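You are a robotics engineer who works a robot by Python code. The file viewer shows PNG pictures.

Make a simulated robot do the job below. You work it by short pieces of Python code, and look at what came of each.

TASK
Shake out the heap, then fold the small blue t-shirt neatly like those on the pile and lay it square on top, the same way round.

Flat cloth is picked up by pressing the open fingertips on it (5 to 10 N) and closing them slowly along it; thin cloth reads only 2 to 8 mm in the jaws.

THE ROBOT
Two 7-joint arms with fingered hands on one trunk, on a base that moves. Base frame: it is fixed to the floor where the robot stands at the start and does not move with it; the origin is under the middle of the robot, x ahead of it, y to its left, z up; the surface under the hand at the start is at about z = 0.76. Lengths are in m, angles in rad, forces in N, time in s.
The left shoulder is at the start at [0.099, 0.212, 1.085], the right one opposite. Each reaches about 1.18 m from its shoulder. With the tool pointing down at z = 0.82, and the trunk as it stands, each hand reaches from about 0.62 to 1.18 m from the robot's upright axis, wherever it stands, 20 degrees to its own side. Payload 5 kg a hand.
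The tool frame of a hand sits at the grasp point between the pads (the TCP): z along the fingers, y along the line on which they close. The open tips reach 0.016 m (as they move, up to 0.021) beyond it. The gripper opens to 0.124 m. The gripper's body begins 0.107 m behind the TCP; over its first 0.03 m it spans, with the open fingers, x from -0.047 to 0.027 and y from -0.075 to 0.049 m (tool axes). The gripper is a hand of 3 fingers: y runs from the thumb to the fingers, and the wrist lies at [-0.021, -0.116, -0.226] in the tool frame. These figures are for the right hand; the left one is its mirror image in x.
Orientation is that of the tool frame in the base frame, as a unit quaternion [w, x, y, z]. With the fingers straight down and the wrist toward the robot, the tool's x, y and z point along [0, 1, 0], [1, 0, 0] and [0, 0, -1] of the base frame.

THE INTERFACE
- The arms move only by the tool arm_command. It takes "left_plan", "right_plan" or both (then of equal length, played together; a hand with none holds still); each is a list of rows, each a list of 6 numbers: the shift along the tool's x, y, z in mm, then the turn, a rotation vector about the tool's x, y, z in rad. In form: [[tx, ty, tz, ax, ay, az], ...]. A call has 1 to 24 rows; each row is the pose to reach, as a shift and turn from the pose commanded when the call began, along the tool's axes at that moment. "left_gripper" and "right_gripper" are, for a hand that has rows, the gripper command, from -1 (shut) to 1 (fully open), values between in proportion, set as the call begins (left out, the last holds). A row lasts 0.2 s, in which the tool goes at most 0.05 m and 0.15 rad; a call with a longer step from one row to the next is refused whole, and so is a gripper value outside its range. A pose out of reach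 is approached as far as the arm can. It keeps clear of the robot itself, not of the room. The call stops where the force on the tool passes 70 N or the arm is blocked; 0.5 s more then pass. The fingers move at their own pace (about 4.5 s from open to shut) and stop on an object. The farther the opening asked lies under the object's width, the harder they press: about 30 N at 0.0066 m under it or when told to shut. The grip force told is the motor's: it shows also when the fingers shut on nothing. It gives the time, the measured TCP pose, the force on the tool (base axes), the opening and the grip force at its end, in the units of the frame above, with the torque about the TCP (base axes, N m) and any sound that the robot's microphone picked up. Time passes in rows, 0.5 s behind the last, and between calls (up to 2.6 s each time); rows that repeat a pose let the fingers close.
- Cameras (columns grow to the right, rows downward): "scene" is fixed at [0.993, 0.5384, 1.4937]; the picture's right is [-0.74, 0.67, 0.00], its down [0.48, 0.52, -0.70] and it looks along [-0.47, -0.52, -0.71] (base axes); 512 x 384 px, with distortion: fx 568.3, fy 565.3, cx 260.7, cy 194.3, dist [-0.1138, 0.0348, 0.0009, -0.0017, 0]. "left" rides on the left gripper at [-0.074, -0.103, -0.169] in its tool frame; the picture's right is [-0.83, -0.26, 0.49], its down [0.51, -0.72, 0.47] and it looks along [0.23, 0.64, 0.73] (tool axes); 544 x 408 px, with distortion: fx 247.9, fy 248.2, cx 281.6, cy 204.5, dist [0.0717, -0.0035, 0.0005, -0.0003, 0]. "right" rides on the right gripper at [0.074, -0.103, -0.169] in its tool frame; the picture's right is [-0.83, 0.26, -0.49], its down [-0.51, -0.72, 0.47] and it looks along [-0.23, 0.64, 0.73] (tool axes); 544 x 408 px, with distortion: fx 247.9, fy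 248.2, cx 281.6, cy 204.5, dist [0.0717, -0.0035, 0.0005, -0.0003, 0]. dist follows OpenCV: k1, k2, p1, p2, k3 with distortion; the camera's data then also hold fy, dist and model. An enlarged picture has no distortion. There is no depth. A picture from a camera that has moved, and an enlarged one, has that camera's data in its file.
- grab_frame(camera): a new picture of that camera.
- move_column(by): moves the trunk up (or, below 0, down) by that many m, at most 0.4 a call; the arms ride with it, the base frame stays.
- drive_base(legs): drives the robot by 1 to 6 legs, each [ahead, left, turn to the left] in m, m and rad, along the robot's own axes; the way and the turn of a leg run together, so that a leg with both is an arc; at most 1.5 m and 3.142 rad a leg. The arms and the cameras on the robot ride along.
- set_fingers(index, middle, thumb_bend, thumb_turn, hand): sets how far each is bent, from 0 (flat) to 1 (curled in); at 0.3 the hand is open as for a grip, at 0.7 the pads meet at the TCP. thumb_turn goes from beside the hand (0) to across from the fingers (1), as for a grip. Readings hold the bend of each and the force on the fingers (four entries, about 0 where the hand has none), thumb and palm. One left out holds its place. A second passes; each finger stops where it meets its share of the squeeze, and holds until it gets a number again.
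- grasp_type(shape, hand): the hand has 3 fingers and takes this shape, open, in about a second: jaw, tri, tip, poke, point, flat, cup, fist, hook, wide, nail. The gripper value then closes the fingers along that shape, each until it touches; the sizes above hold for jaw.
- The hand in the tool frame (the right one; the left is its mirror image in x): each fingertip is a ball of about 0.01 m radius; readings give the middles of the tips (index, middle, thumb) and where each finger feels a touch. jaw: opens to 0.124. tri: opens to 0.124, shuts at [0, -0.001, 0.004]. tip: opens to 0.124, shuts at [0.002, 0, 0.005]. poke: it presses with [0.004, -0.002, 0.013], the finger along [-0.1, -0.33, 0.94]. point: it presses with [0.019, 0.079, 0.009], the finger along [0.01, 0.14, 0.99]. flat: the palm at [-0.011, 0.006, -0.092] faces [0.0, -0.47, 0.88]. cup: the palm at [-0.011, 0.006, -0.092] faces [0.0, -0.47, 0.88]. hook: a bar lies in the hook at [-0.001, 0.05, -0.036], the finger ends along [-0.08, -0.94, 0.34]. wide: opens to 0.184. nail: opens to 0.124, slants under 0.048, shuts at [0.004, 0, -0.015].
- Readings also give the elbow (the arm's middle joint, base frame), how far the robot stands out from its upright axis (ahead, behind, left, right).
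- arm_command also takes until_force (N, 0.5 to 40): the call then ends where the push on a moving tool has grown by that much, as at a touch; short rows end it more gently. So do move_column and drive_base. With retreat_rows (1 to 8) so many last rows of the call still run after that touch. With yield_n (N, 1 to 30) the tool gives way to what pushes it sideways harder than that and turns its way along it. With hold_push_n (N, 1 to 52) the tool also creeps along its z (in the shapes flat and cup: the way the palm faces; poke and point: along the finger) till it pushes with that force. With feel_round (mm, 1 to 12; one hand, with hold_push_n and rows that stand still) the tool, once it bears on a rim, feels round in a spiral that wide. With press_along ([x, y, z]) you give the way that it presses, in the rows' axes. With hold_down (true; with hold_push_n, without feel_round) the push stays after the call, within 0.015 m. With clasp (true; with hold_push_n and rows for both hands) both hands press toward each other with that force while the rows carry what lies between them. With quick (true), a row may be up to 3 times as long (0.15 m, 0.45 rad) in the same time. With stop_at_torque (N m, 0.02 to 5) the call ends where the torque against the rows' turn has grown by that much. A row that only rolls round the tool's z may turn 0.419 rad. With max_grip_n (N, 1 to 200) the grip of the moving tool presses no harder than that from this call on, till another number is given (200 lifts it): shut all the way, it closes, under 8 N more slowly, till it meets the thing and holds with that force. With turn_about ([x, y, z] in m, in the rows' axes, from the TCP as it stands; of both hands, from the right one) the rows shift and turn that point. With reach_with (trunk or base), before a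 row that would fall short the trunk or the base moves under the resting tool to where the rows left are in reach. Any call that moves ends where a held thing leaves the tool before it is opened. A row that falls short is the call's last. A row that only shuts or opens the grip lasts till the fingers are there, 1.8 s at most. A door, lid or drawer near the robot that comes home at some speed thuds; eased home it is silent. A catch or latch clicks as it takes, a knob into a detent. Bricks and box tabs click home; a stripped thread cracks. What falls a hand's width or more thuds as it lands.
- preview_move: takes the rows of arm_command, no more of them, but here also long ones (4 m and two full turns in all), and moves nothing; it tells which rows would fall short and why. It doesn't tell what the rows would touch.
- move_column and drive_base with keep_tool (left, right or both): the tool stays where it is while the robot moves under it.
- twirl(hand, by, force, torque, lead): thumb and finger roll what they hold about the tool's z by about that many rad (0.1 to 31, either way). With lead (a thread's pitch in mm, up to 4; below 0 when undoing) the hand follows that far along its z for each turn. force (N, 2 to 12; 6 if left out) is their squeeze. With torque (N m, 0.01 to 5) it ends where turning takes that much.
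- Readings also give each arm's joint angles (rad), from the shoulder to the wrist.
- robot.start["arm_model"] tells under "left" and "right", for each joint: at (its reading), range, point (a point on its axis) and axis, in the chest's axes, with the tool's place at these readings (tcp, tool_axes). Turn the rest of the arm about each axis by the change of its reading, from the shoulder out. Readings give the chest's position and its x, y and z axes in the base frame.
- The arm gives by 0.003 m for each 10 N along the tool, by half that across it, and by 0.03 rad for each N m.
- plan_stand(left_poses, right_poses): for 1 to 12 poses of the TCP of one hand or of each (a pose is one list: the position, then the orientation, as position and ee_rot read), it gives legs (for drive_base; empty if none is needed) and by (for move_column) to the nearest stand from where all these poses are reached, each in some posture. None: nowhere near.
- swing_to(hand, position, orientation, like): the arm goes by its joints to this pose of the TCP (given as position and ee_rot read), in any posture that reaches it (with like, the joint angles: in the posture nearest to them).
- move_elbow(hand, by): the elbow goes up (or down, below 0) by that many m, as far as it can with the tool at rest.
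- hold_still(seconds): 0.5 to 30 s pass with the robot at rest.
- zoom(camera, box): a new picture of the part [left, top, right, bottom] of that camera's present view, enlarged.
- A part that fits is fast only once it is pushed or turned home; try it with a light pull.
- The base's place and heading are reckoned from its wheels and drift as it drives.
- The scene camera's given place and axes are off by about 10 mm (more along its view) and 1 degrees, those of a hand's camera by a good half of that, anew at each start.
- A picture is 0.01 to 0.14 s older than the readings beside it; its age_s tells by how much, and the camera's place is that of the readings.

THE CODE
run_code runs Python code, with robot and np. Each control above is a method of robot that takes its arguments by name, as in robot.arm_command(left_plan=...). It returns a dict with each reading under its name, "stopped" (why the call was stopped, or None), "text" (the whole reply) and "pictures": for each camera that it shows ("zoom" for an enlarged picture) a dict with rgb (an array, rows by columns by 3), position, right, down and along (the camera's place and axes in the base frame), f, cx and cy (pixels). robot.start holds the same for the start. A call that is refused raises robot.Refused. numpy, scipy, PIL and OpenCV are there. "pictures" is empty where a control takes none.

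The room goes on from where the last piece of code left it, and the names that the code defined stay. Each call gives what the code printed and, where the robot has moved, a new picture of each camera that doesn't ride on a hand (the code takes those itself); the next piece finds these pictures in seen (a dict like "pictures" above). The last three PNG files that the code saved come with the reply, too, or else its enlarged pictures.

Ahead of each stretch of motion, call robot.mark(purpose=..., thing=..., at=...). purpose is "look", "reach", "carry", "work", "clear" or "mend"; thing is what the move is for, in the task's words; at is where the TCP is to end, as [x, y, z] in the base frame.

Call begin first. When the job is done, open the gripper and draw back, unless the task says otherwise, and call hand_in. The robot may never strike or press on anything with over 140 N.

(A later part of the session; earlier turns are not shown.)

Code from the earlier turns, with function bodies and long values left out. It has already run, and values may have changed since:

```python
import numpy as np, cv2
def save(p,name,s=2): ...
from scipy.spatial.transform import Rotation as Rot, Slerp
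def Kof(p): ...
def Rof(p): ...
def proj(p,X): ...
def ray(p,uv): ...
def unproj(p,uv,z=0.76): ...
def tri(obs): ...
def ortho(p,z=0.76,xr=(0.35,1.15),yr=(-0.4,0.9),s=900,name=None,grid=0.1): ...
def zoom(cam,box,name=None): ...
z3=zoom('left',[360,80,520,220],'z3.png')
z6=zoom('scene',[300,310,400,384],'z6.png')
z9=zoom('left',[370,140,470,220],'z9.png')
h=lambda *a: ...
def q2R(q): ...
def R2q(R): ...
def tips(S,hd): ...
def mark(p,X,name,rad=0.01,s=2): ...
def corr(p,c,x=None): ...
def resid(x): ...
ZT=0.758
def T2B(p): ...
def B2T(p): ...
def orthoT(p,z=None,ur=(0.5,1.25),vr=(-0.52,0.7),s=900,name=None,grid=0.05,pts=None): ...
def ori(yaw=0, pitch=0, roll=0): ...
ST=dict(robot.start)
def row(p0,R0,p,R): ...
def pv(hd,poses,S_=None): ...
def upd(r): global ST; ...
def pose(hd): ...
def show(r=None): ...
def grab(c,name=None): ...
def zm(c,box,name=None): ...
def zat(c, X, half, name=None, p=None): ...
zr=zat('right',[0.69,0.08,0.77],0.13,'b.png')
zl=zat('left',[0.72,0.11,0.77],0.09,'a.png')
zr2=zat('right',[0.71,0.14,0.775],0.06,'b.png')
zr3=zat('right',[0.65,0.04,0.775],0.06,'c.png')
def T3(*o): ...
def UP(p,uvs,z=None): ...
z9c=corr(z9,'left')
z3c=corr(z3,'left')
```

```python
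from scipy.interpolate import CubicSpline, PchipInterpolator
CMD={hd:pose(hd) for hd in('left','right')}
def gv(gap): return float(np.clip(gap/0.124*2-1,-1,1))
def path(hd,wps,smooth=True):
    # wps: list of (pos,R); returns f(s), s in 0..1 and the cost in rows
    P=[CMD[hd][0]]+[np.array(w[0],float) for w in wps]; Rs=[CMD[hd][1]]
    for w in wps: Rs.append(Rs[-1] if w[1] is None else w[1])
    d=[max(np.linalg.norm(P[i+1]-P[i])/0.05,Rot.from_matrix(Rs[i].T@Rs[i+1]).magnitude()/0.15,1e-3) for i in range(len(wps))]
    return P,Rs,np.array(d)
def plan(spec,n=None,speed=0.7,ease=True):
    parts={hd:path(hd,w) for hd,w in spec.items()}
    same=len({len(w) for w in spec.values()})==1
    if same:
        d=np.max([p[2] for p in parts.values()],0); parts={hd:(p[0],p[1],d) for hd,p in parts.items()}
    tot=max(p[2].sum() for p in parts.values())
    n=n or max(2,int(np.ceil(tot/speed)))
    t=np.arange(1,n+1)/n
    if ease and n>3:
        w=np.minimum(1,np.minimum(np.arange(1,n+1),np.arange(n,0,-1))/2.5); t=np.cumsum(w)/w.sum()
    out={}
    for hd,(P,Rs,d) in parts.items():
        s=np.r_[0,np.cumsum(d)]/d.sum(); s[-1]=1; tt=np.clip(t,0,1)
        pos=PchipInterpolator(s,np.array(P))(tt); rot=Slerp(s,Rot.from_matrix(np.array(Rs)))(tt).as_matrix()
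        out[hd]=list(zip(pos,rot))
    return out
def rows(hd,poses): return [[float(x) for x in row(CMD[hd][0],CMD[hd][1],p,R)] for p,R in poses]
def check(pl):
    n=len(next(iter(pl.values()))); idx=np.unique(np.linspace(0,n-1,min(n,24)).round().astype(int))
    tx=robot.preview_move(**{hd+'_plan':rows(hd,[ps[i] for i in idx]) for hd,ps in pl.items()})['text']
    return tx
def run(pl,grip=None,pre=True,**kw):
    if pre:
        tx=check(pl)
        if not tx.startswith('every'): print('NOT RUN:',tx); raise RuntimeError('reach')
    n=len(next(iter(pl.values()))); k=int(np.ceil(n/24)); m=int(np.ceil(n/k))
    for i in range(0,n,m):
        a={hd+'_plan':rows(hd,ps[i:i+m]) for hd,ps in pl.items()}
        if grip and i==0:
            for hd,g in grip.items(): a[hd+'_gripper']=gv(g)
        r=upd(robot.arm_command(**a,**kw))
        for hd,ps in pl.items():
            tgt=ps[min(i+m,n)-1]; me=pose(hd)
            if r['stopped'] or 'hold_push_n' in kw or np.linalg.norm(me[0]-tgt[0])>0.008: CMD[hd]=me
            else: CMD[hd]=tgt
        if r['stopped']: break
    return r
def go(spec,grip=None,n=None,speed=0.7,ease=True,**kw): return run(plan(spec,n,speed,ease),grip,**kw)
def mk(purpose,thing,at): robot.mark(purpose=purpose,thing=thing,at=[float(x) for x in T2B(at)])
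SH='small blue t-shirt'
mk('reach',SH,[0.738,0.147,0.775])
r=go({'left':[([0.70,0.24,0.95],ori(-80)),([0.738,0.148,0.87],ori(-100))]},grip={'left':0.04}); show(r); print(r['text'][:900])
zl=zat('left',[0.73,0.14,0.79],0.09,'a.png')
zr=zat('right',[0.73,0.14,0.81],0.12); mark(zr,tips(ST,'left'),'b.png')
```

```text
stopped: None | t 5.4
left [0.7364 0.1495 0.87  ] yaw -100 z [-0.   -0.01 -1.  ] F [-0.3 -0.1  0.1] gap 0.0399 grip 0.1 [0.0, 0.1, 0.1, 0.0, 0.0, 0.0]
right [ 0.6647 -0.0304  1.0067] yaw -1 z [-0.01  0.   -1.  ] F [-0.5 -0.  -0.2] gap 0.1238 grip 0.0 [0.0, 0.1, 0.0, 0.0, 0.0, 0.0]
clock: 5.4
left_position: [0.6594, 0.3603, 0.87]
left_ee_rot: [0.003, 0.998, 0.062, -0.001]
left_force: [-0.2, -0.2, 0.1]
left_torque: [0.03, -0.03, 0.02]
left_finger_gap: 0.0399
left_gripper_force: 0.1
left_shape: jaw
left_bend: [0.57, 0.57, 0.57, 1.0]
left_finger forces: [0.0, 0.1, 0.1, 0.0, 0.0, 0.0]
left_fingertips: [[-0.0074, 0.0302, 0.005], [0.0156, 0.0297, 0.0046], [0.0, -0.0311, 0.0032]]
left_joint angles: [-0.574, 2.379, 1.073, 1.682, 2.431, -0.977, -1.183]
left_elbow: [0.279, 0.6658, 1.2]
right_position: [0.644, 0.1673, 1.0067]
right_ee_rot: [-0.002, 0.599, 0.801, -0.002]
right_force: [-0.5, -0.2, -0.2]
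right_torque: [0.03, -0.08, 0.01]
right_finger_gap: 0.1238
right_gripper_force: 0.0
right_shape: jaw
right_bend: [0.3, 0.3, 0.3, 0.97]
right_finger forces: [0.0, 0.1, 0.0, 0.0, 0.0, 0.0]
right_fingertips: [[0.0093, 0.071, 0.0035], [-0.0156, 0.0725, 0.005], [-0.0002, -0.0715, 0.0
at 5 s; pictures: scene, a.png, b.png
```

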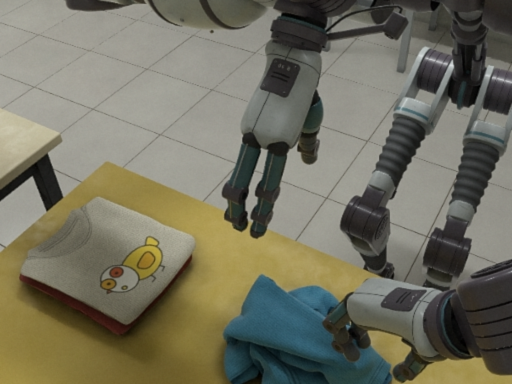

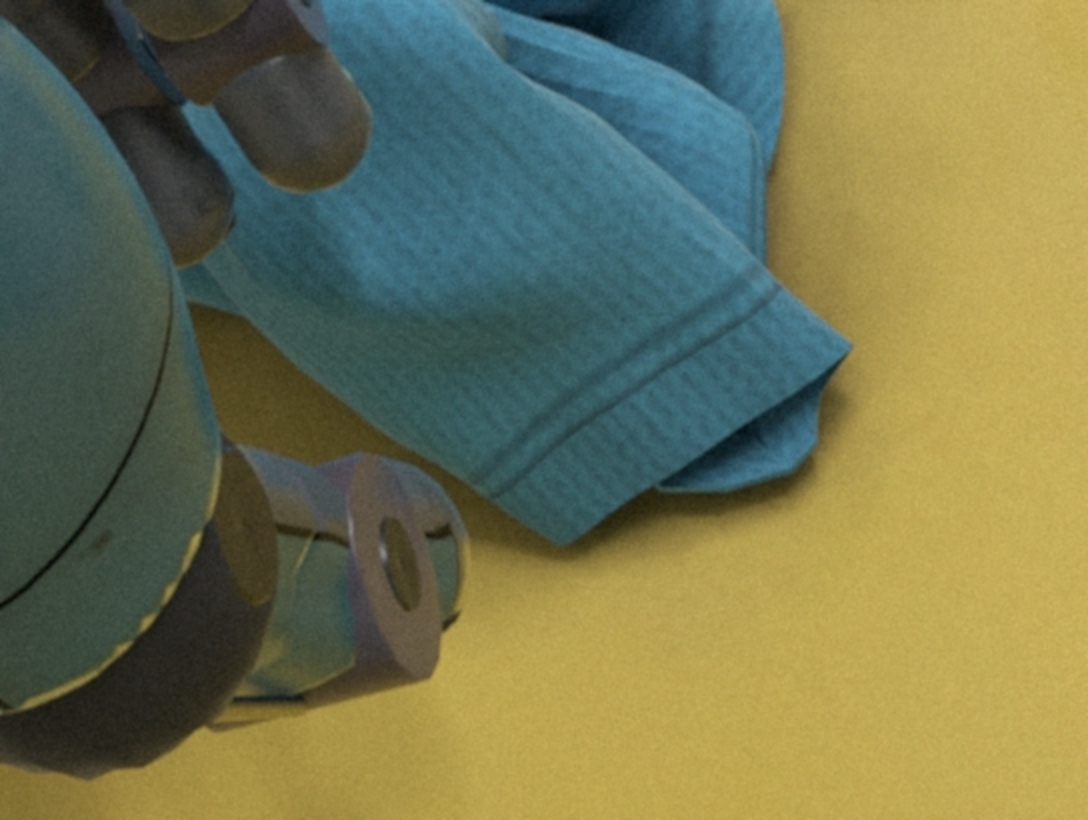

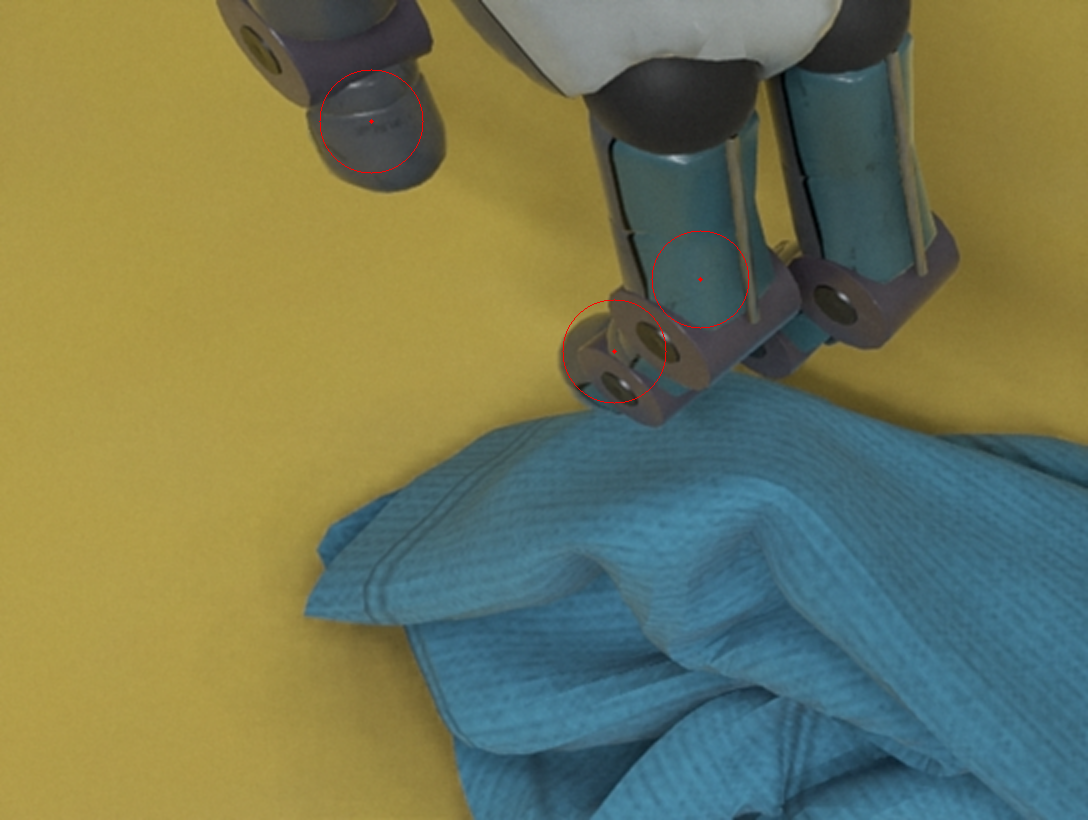

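```python
print(UP(zl,[(565,545)],0.762),T3((zl,(565,545)),(zr2,(600,155))),T3((zl,(852,345)),(zr2,(191,549))))
r=go({'left':[([0.737,0.147,0.80],None)]},speed=0.45); show(r)
r=go({'left':[([0.737,0.147,0.765],None)]},n=9,ease=False,until_force=4); show(r)
zl=zat('left',[0.73,0.14,0.775],0.08,'a.png')
zr=zat('right',[0.73,0.14,0.79],0.10,'b.png')
```

```text
[[0.7448 0.1469 0.762 ]] (array([0.7409, 0.1523, 0.7738]), array([0.0015, 0.0015])) (array([0.6834, 0.1551, 0.7772]), array([0.0014, 0.0014]))
stopped: None | t 7.3
left [0.7365 0.148  0.8001] yaw -100 z [-0.   -0.01 -1.  ] F [0.2 0.3 0.5] gap 0.0399 grip 0.1 [0.0, 0.1, 0.1, 0.1, 0.0, 0.1]
right [ 0.665  -0.0304  1.0063] yaw -1 z [-0.01  0.   -1.  ] F [-0.1  0.1  0. ] gap 0.1238 grip 0.1 [0.1, 0.0, 0.0, 0.1, 0.1, 0.0]
stopped: stopped in row 5 (left hand): the force on the tool changed by as much as was asked; the commanded pose now lies on the row's line, as far along as the tool got | t 8.8
left [0.7365 0.1472 0.7894] yaw -100 z [-0.   -0.01 -1.  ] F [ 1.  -0.3  2.5] gap 0.0401 grip 0.1 [0.0, 0.1, 0.0, 0.0, 0.0, 0.0]
right [ 0.6649 -0.0305  1.0064] yaw -1 z [-0.01  0.   -1.  ] F [-0.1  0.   0.1] gap 0.1238 grip 0.0 [0.0, 0.1, 0.0, 0.1, 0.0, 0.1]
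at 9 s; pictures: scene, a.png, b.png
```

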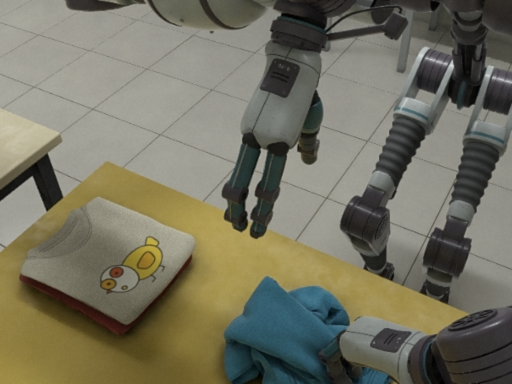

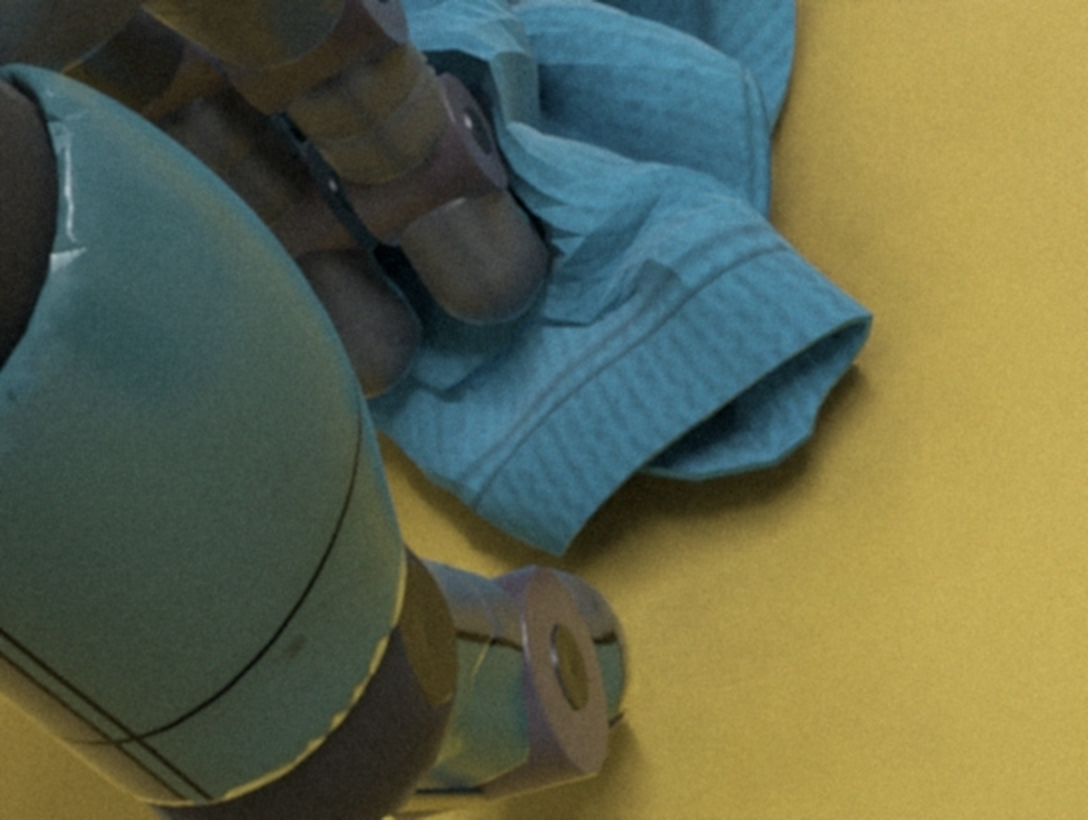

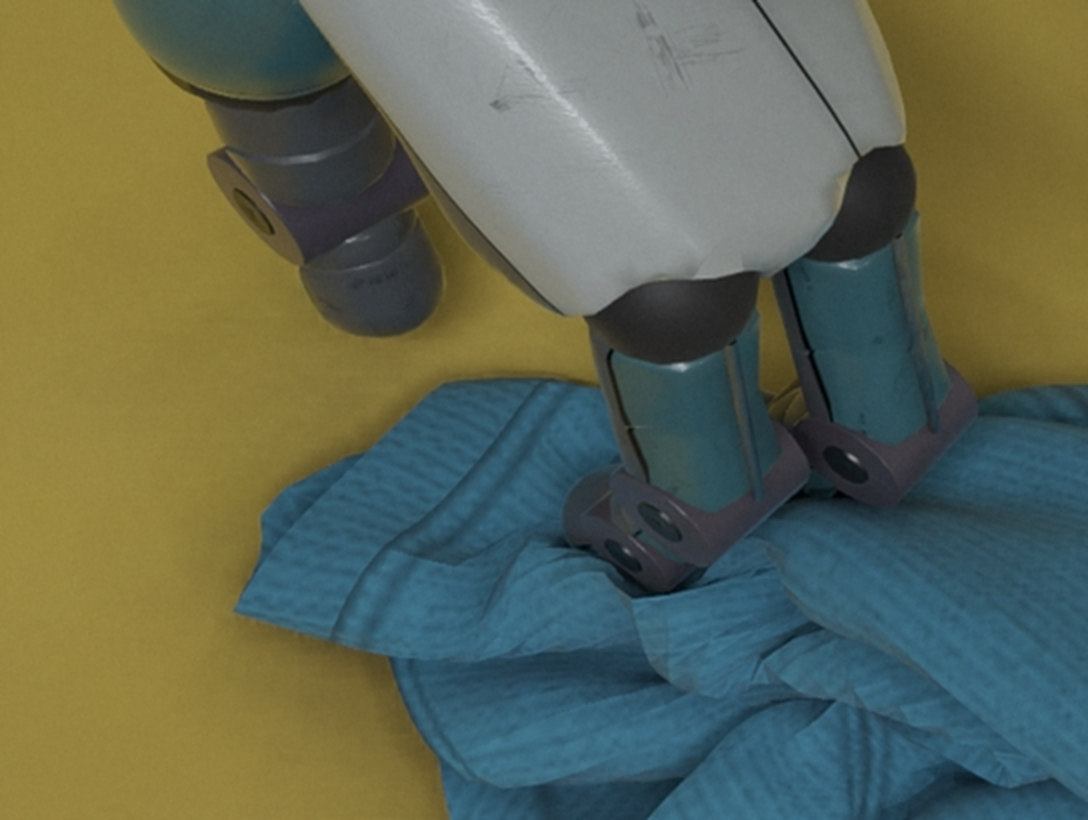

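```python
def stay(hds,n): return {hd:[CMD[hd]]*n for hd in hds}
r=run(stay(['left'],8),grip={'left':0},pre=False,hold_push_n=5); show(r); print(r['text'][:300])
zl=zat('left',pose('left')[0],0.08,'a.png')
zr=zat('right',pose('left')[0],0.10,'b.png')
```

```text
stopped: None | t 12.9
left [0.7361 0.146  0.7867] yaw -100 z [-0.   -0.01 -1.  ] F [ 0.4 -0.1  4.7] gap 0.0 grip 29.3 [0.0, 0.0, 0.0, 0.0, 0.1, 0.0]
right [ 0.6647 -0.0304  1.0065] yaw -1 z [-0.01  0.   -1.  ] F [ 0.   0.  -0.2] gap 0.1238 grip 0.1 [0.0, 0.0, 0.0, 0.0, 0.0, 0.1]
clock: 12.9
left_position: [0.6601, 0.3569, 0.7867]
left_ee_rot: [0.004, 0.998, 0.064, -0.001]
left_force: [0.4, 0.0, 4.7]
left_mean force: [0.65, -0.26, 4.38]
left_torque: [-0.07, 0.02, 0.03]
left_finger_gap: 0.0
left_gripper_force: 29.3
left_shape: jaw
left_bend: [0.7, 0.72, 0.7, 1.0]
left_finger
at 13 s; pictures: scene, a.png, b.png
```

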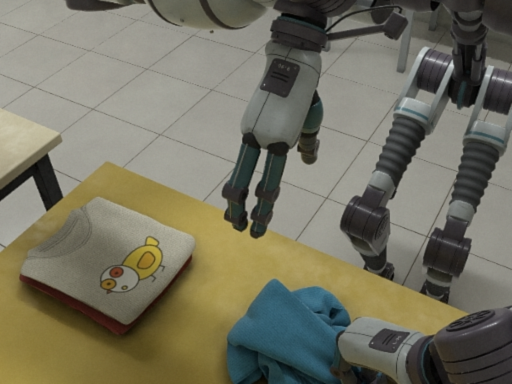

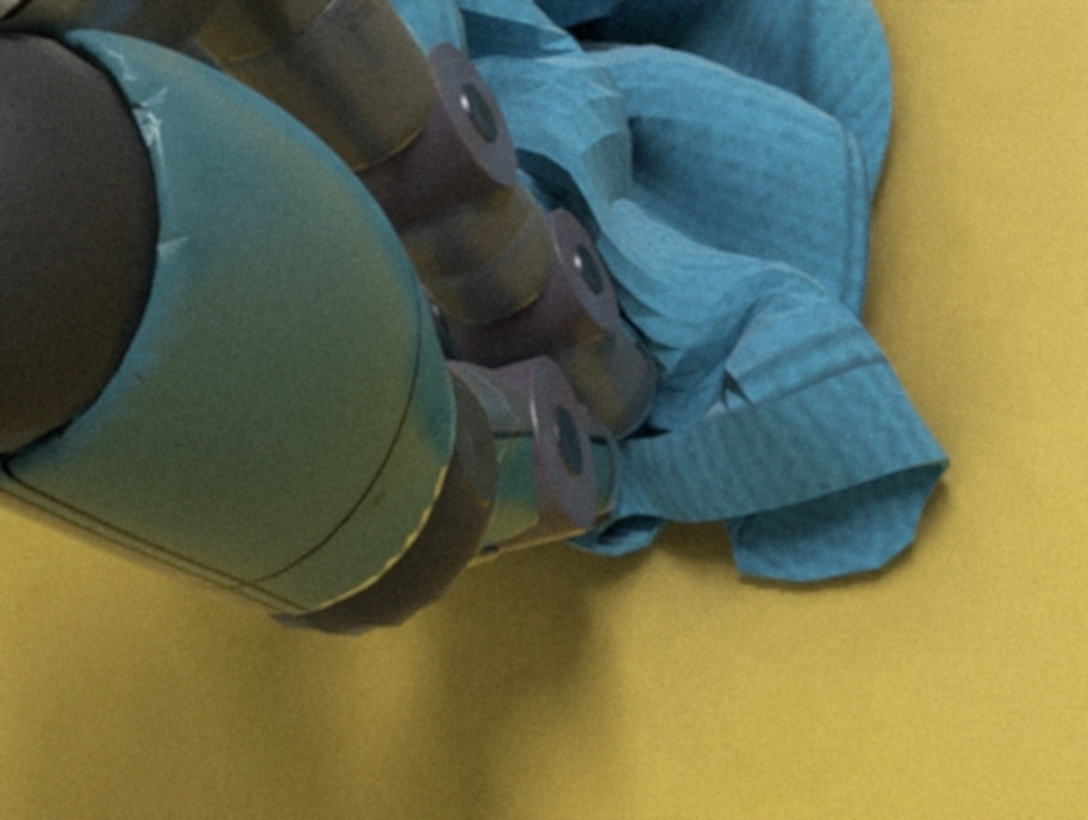

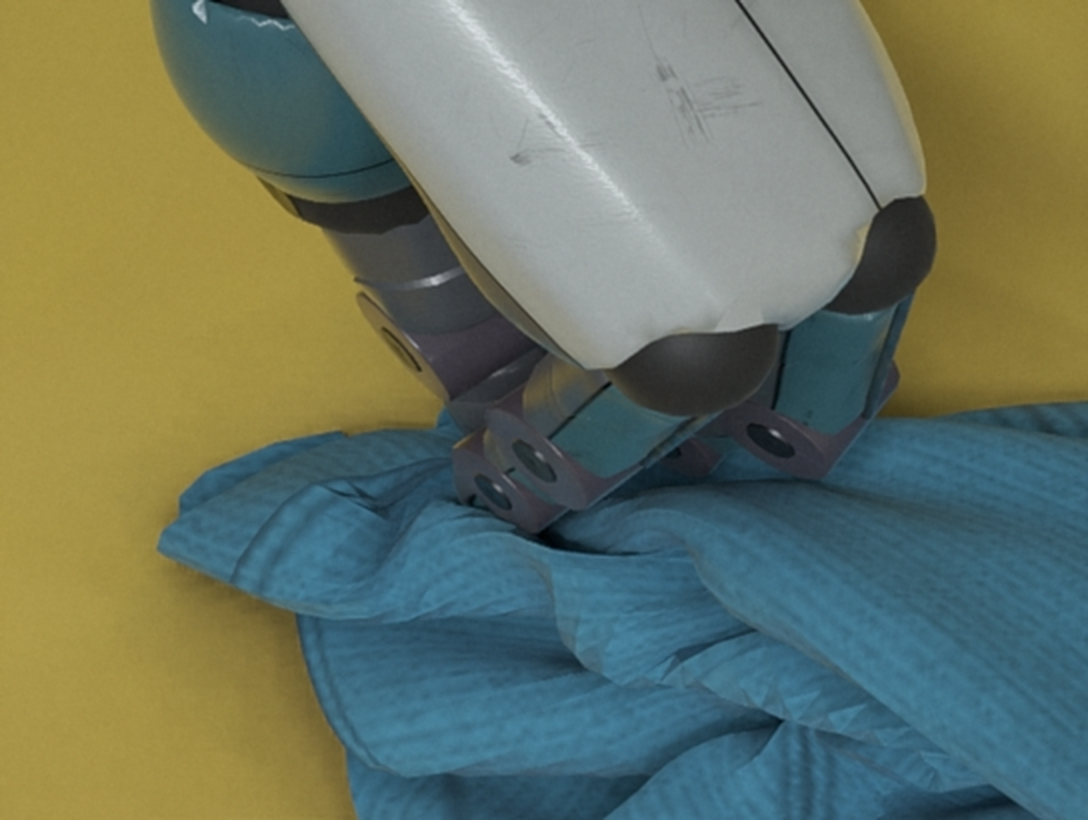

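```python
mk('work','shake out the heap',[0.738,0.155,0.84])
r=go({'left':[([0.737,0.152,0.835],None)]},n=5); show(r)
zl=zat('left',pose('left')[0]+[0,0,-0.02],0.09,'a.png')
zr=zat('right',pose('left')[0]+[0,0,-0.02],0.10,'b.png')
```

```text
stopped: None | t 15.3
left [0.7365 0.1533 0.8327] yaw -100 z [-0.   -0.01 -1.  ] F [-0.3  0.1  0.4] gap 0.0 grip 3.0 [0.1, 0.0, 0.0, 0.0, 0.1, 0.0]
right [ 0.665  -0.0303  1.0064] yaw -1 z [-0.01  0.   -1.  ] F [ 0.   0.1 -0.1] gap 0.1238 grip 0.0 [0.1, 0.0, 0.0, 0.0, 0.0, 0.0]
at 15 s; pictures: scene, a.png, b.png
```

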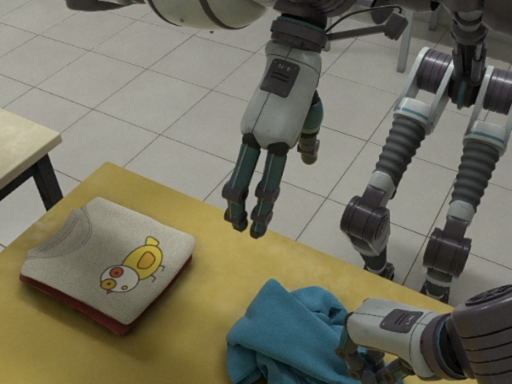

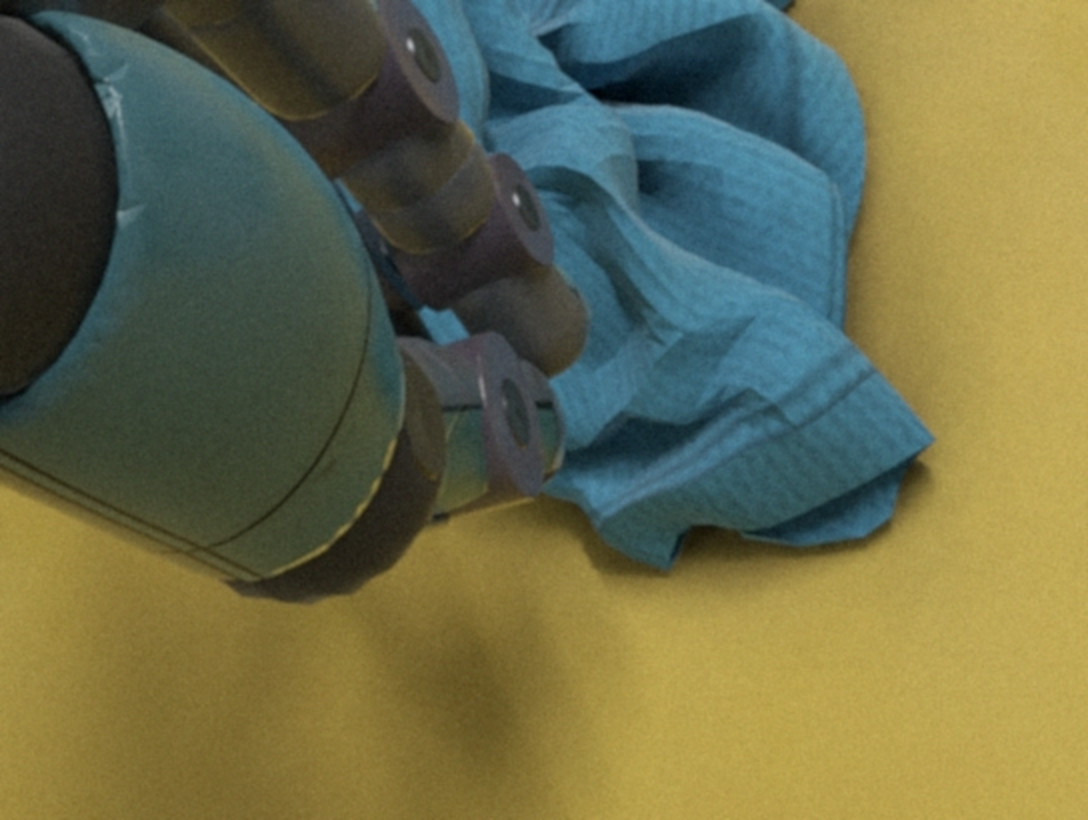

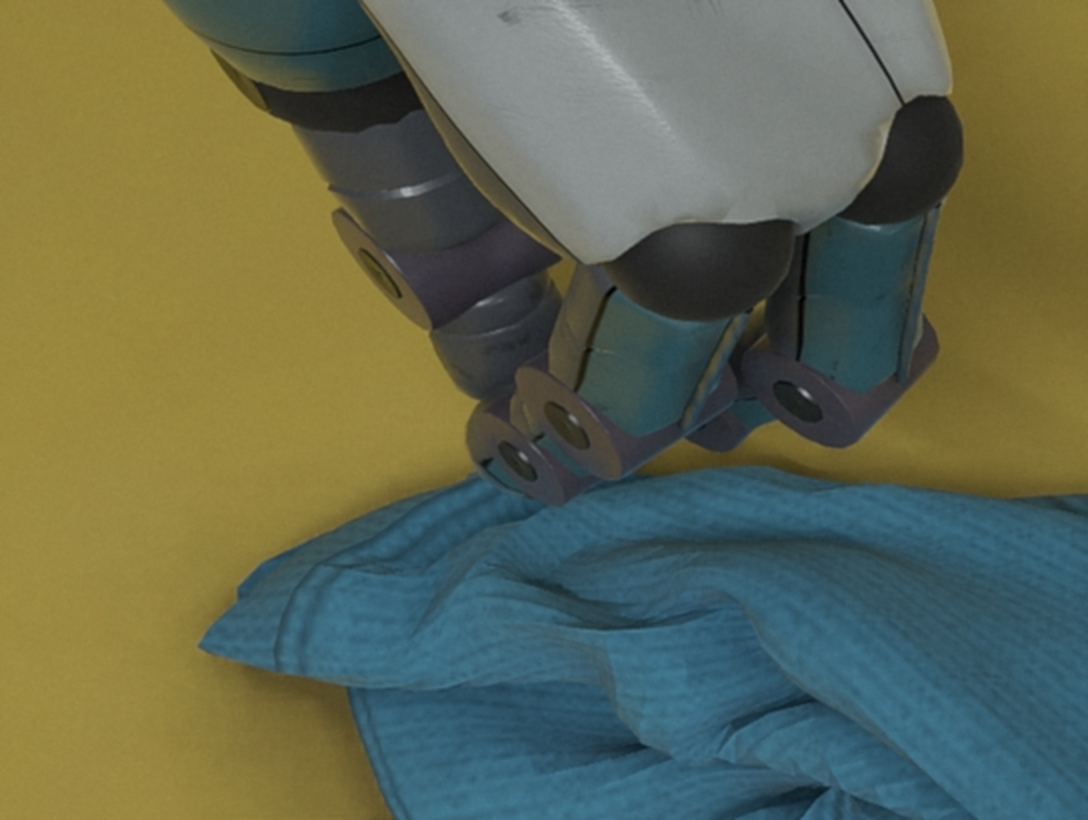

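```python
print(UP(zl,[(668,570)],0.762))
mk('mend',SH,[0.737,0.122,0.787])
r=go({'left':[([0.737,0.124,0.84],ori(-98,12))]},n=9,grip={'left':0.06}); show(r)
zl=zat('left',[0.73,0.12,0.79],0.09,'a.png')
zr=zat('right',[0.73,0.12,0.80],0.11,'b.png')
print(B2T(tips(ST,'left')))
```

```text
[[0.7439 0.1639 0.762 ]]
stopped: None | t 17.6
left [0.7365 0.1256 0.837 ] yaw -98 z [-0.03 -0.2  -0.98] F [-0.1  0.  -0.2] gap 0.0578 grip 0.0 [0.1, 0.0, 0.0, 0.0, 0.1, 0.0]
right [ 0.6651 -0.0305  1.0063] yaw -1 z [-0.01  0.   -1.  ] F [ 0.2 -0.1 -0.1] gap 0.1238 grip 0.0 [0.1, 0.0, 0.1, 0.1, 0.0, 0.1]
[[0.7221 0.088  0.8401]
 [0.7467 0.0838 0.8405]
 [0.7425 0.1643 0.8254]]
at 18 s; pictures: scene, a.png, b.png
```

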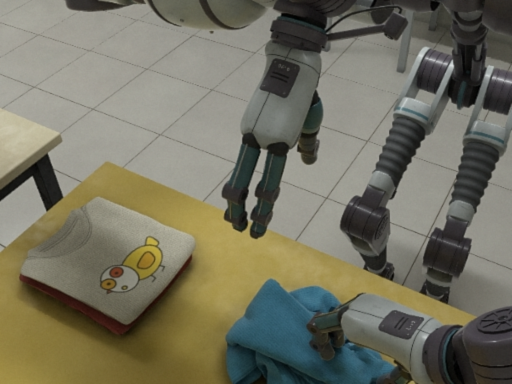

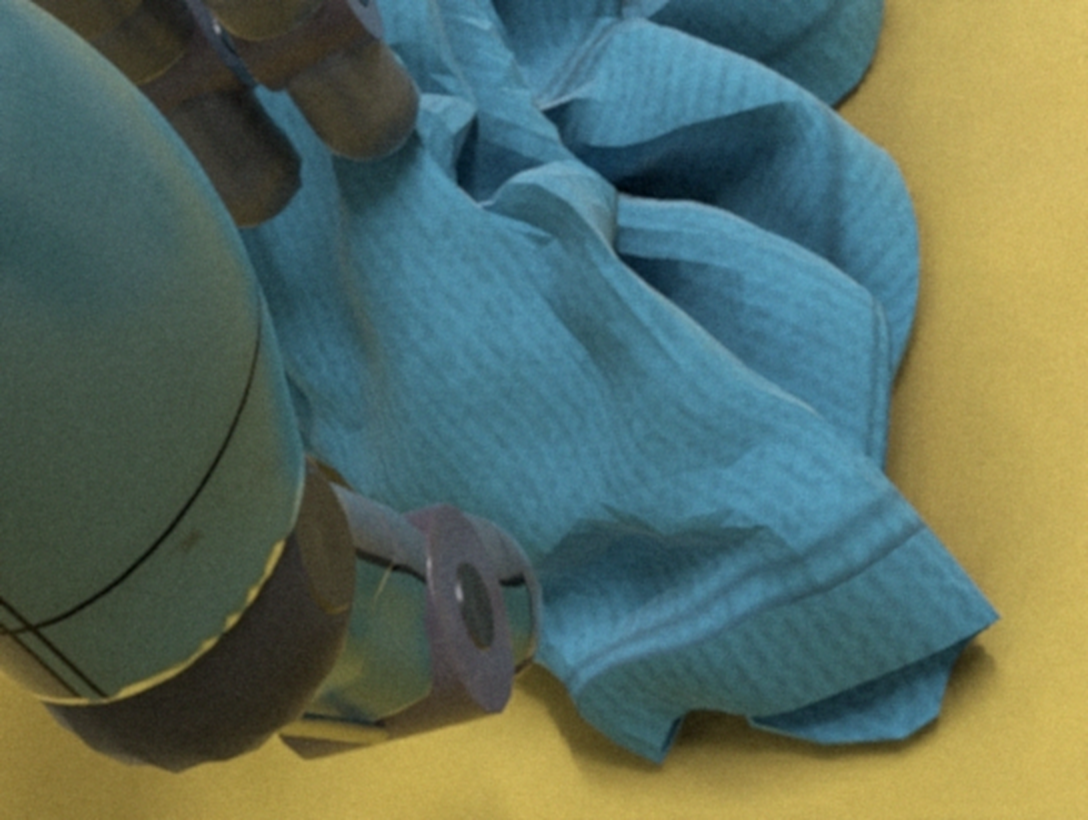

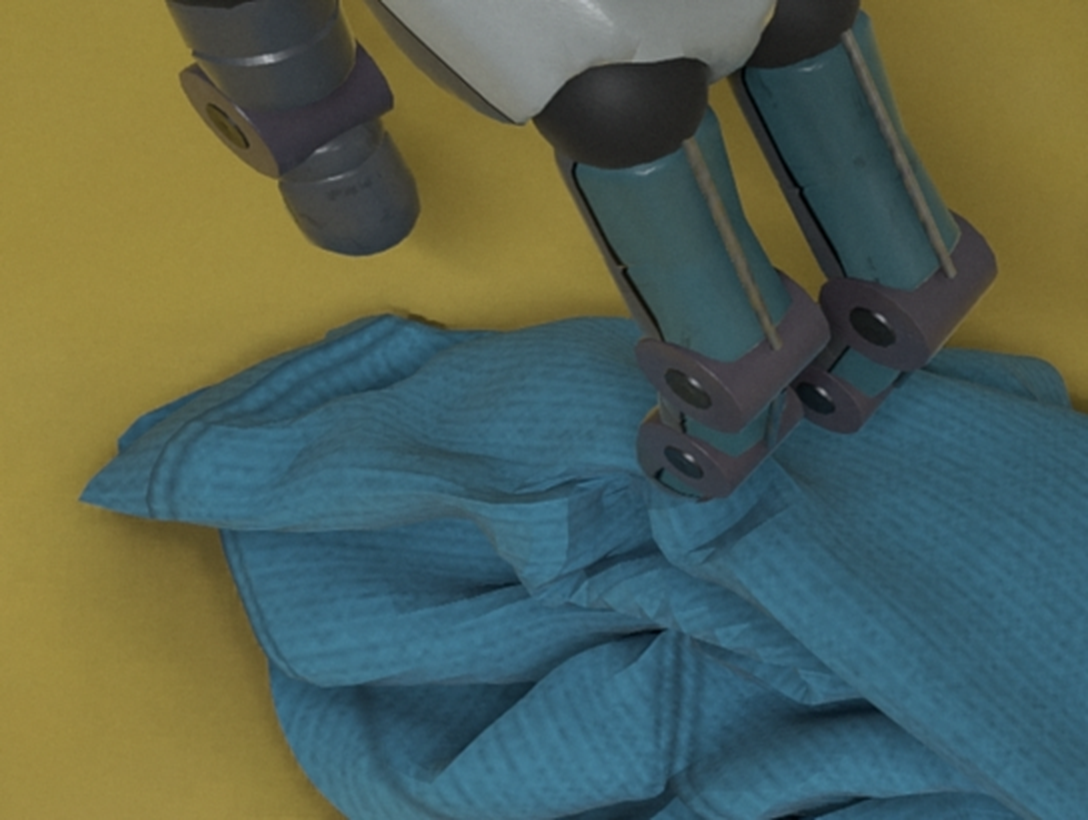

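```python
r=go({'left':[([0.732,0.122,0.772],None)]},n=13,ease=False,until_force=5); show(r)
zl=zat('left',[0.73,0.12,0.775],0.09,'a.png')
zr=zat('right',[0.73,0.12,0.79],0.11,'b.png')
print(B2T(tips(ST,'left')),ST['left_torque'])
```

```text
stopped: stopped in row 11 (left hand): the force on the tool changed by as much as was asked; the commanded pose now lies on the row's line, as far along as the tool got | t 23.9
left [0.7336 0.1242 0.7909] yaw -98 z [-0.03 -0.2  -0.98] F [0.4 0.3 3.3] gap 0.0595 grip 0.1 [0.0, 0.0, 0.0, 0.1, 0.1, 0.1]
right [ 0.665  -0.0304  1.0063] yaw -1 z [-0.01  0.   -1.  ] F [-0.2  0.1 -0.5] gap 0.1238 grip 0.0 [0.0, 0.0, 0.0, 0.0, 0.0, 0.0]
[[0.7186 0.086  0.7948]
 [0.7438 0.0824 0.7944]
 [0.7393 0.1631 0.7787]] [0.03, 0.03, -0.05]
at 25 s; pictures: scene, a.png, b.png
```

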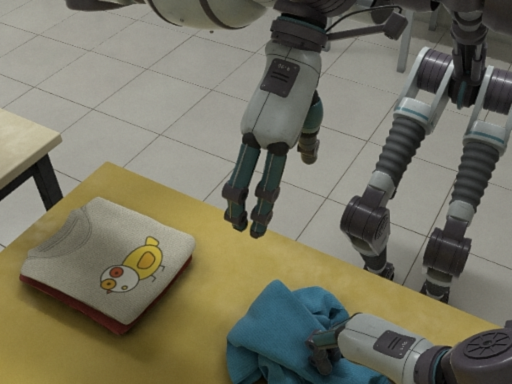

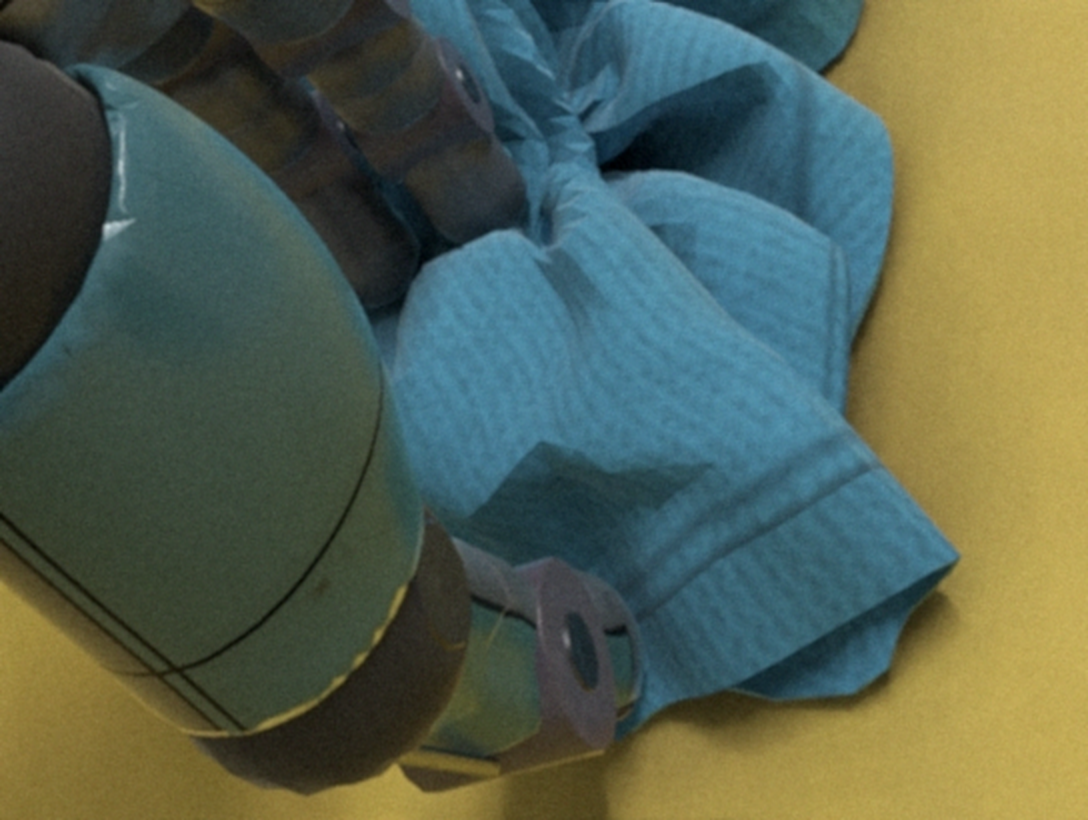

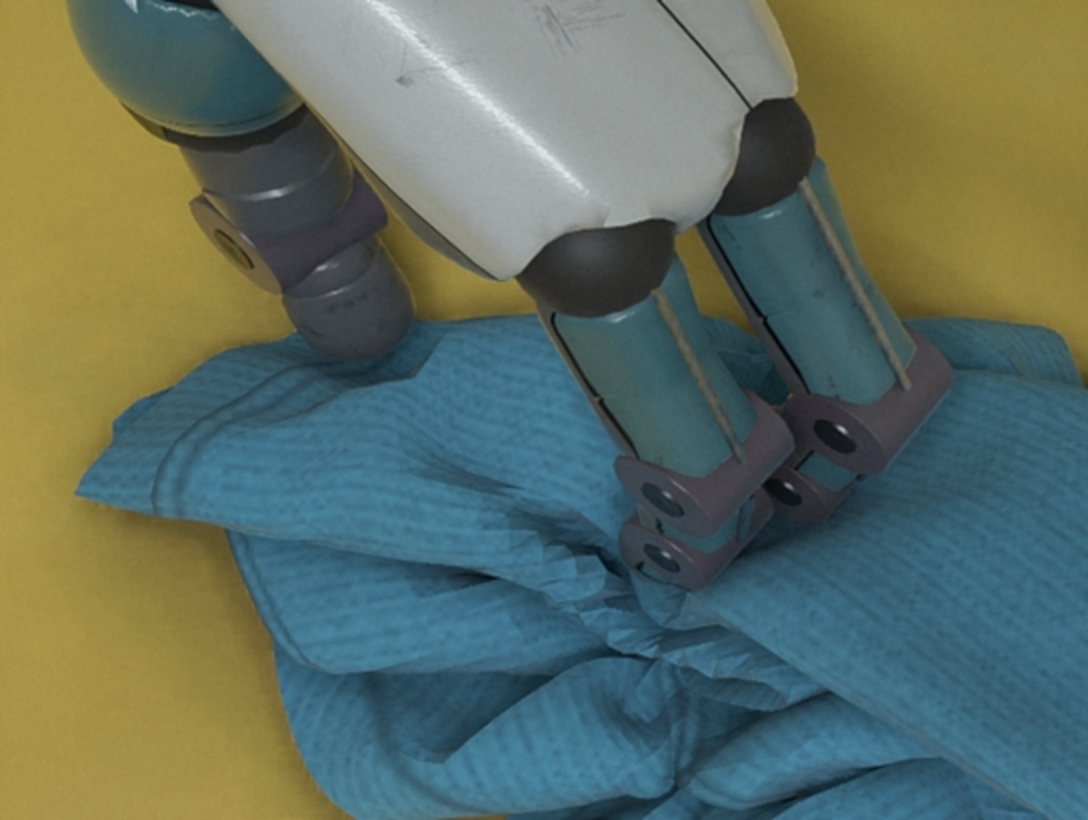

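```python
p0,R0=CMD['left']
pl={'left':[(p0+np.array([0.002,0.018,-0.007])*min(1,(i+1)/11),R0) for i in range(13)]}
r=run(pl,grip={'left':0},pre=False); show(r)
zl=zat('left',pose('left')[0],0.08,'a.png')
zr=zat('right',pose('left')[0],0.10,'b.png')
```

```text
stopped: None | t 30.4
left [0.7359 0.1417 0.7871] yaw -98 z [-0.02 -0.21 -0.98] F [-0.1 -1.9  8.3] gap 0.0053 grip 30.0 [0.1, 0.1, 0.1, 0.0, 0.2, 0.0]
right [ 0.6643 -0.0306  1.0067] yaw -1 z [-0.01  0.   -1.  ] F [-0.3  0.1 -0.2] gap 0.1238 grip 0.0 [0.1, 0.0, 0.0, 0.1, 0.0, 0.0]
at 31 s; pictures: scene, a.png, b.png
```

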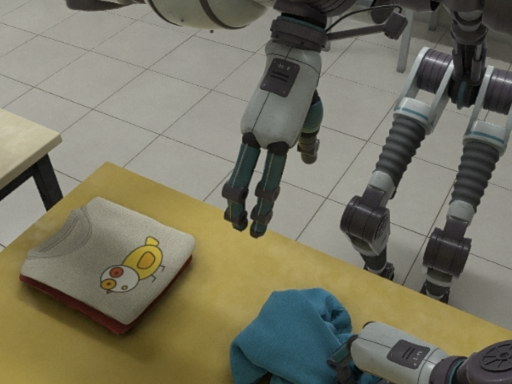

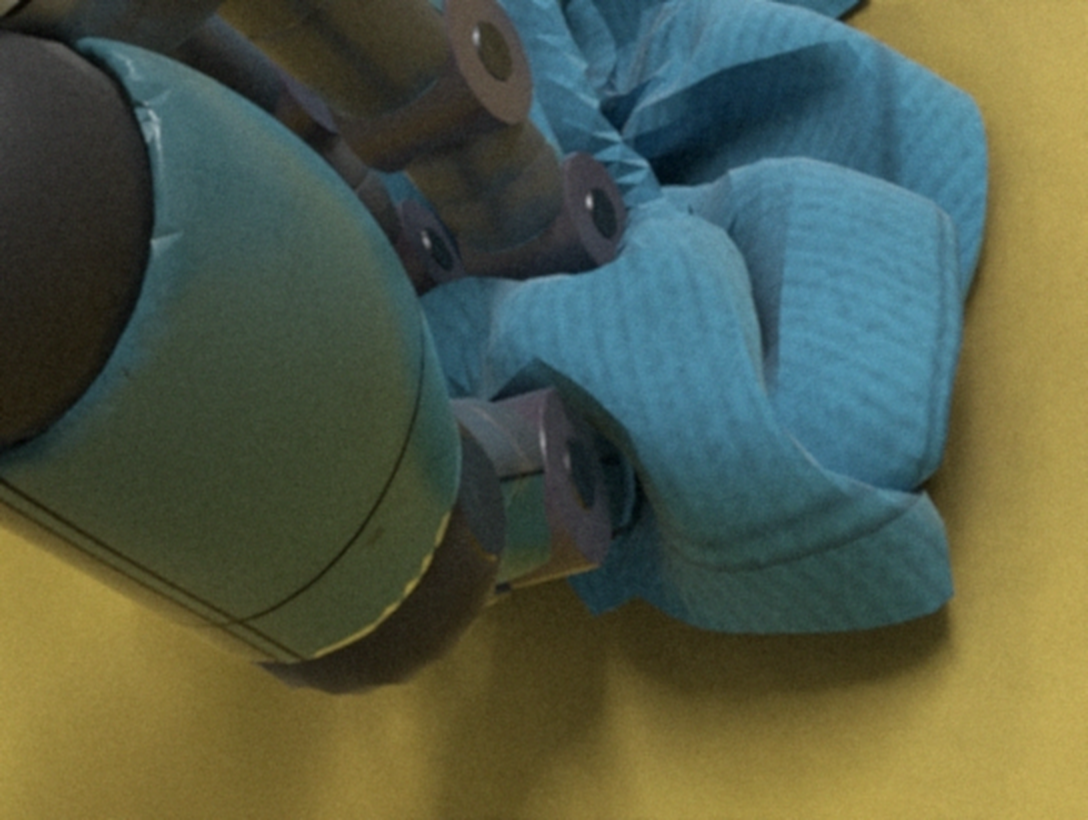

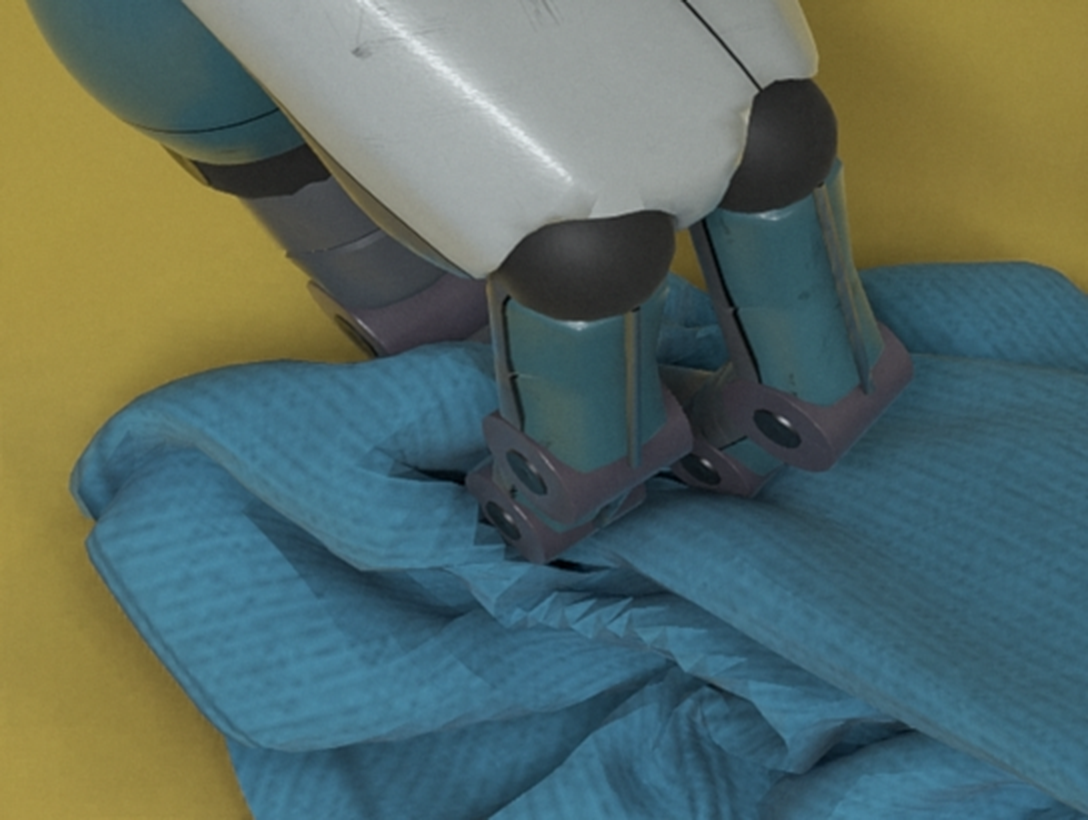

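```python
mk('work','shake out the heap',[0.78,0.16,1.36])
pl=plan({'left':[([0.742,0.15,0.88],ori(-98,12)),([0.77,0.17,1.12],ori(-70,22)),([0.78,0.16,1.36],ori(-40,32))],
         'right':[([0.66,-0.06,1.01],ori(5,5)),([0.65,-0.13,1.03],ori(25,20)),([0.64,-0.16,1.05],ori(45,35))]},n=24)
r=run(pl); show(r)
pr=grab('right','a.png'); pL=grab('left','b.png'); ps=grab('scene','c.png')
```

```text
stopped: None | t 36.5
left [0.7795 0.1598 1.3598] yaw -40 z [ 0.4  -0.34 -0.85] F [-0.3 -0.5 -0.7] gap 0.0 grip 29.7 [0.0, 0.0, 0.1, 0.0, 0.0, 0.0]
right [ 0.6404 -0.1579  1.0508] yaw 45 z [ 0.41  0.4  -0.82] F [0.1 0.3 0. ] gap 0.1238 grip 0.1 [0.0, 0.1, 0.0, 0.0, 0.0, 0.1]
at 38 s; pictures: scene, a.png, b.png, c.png
```

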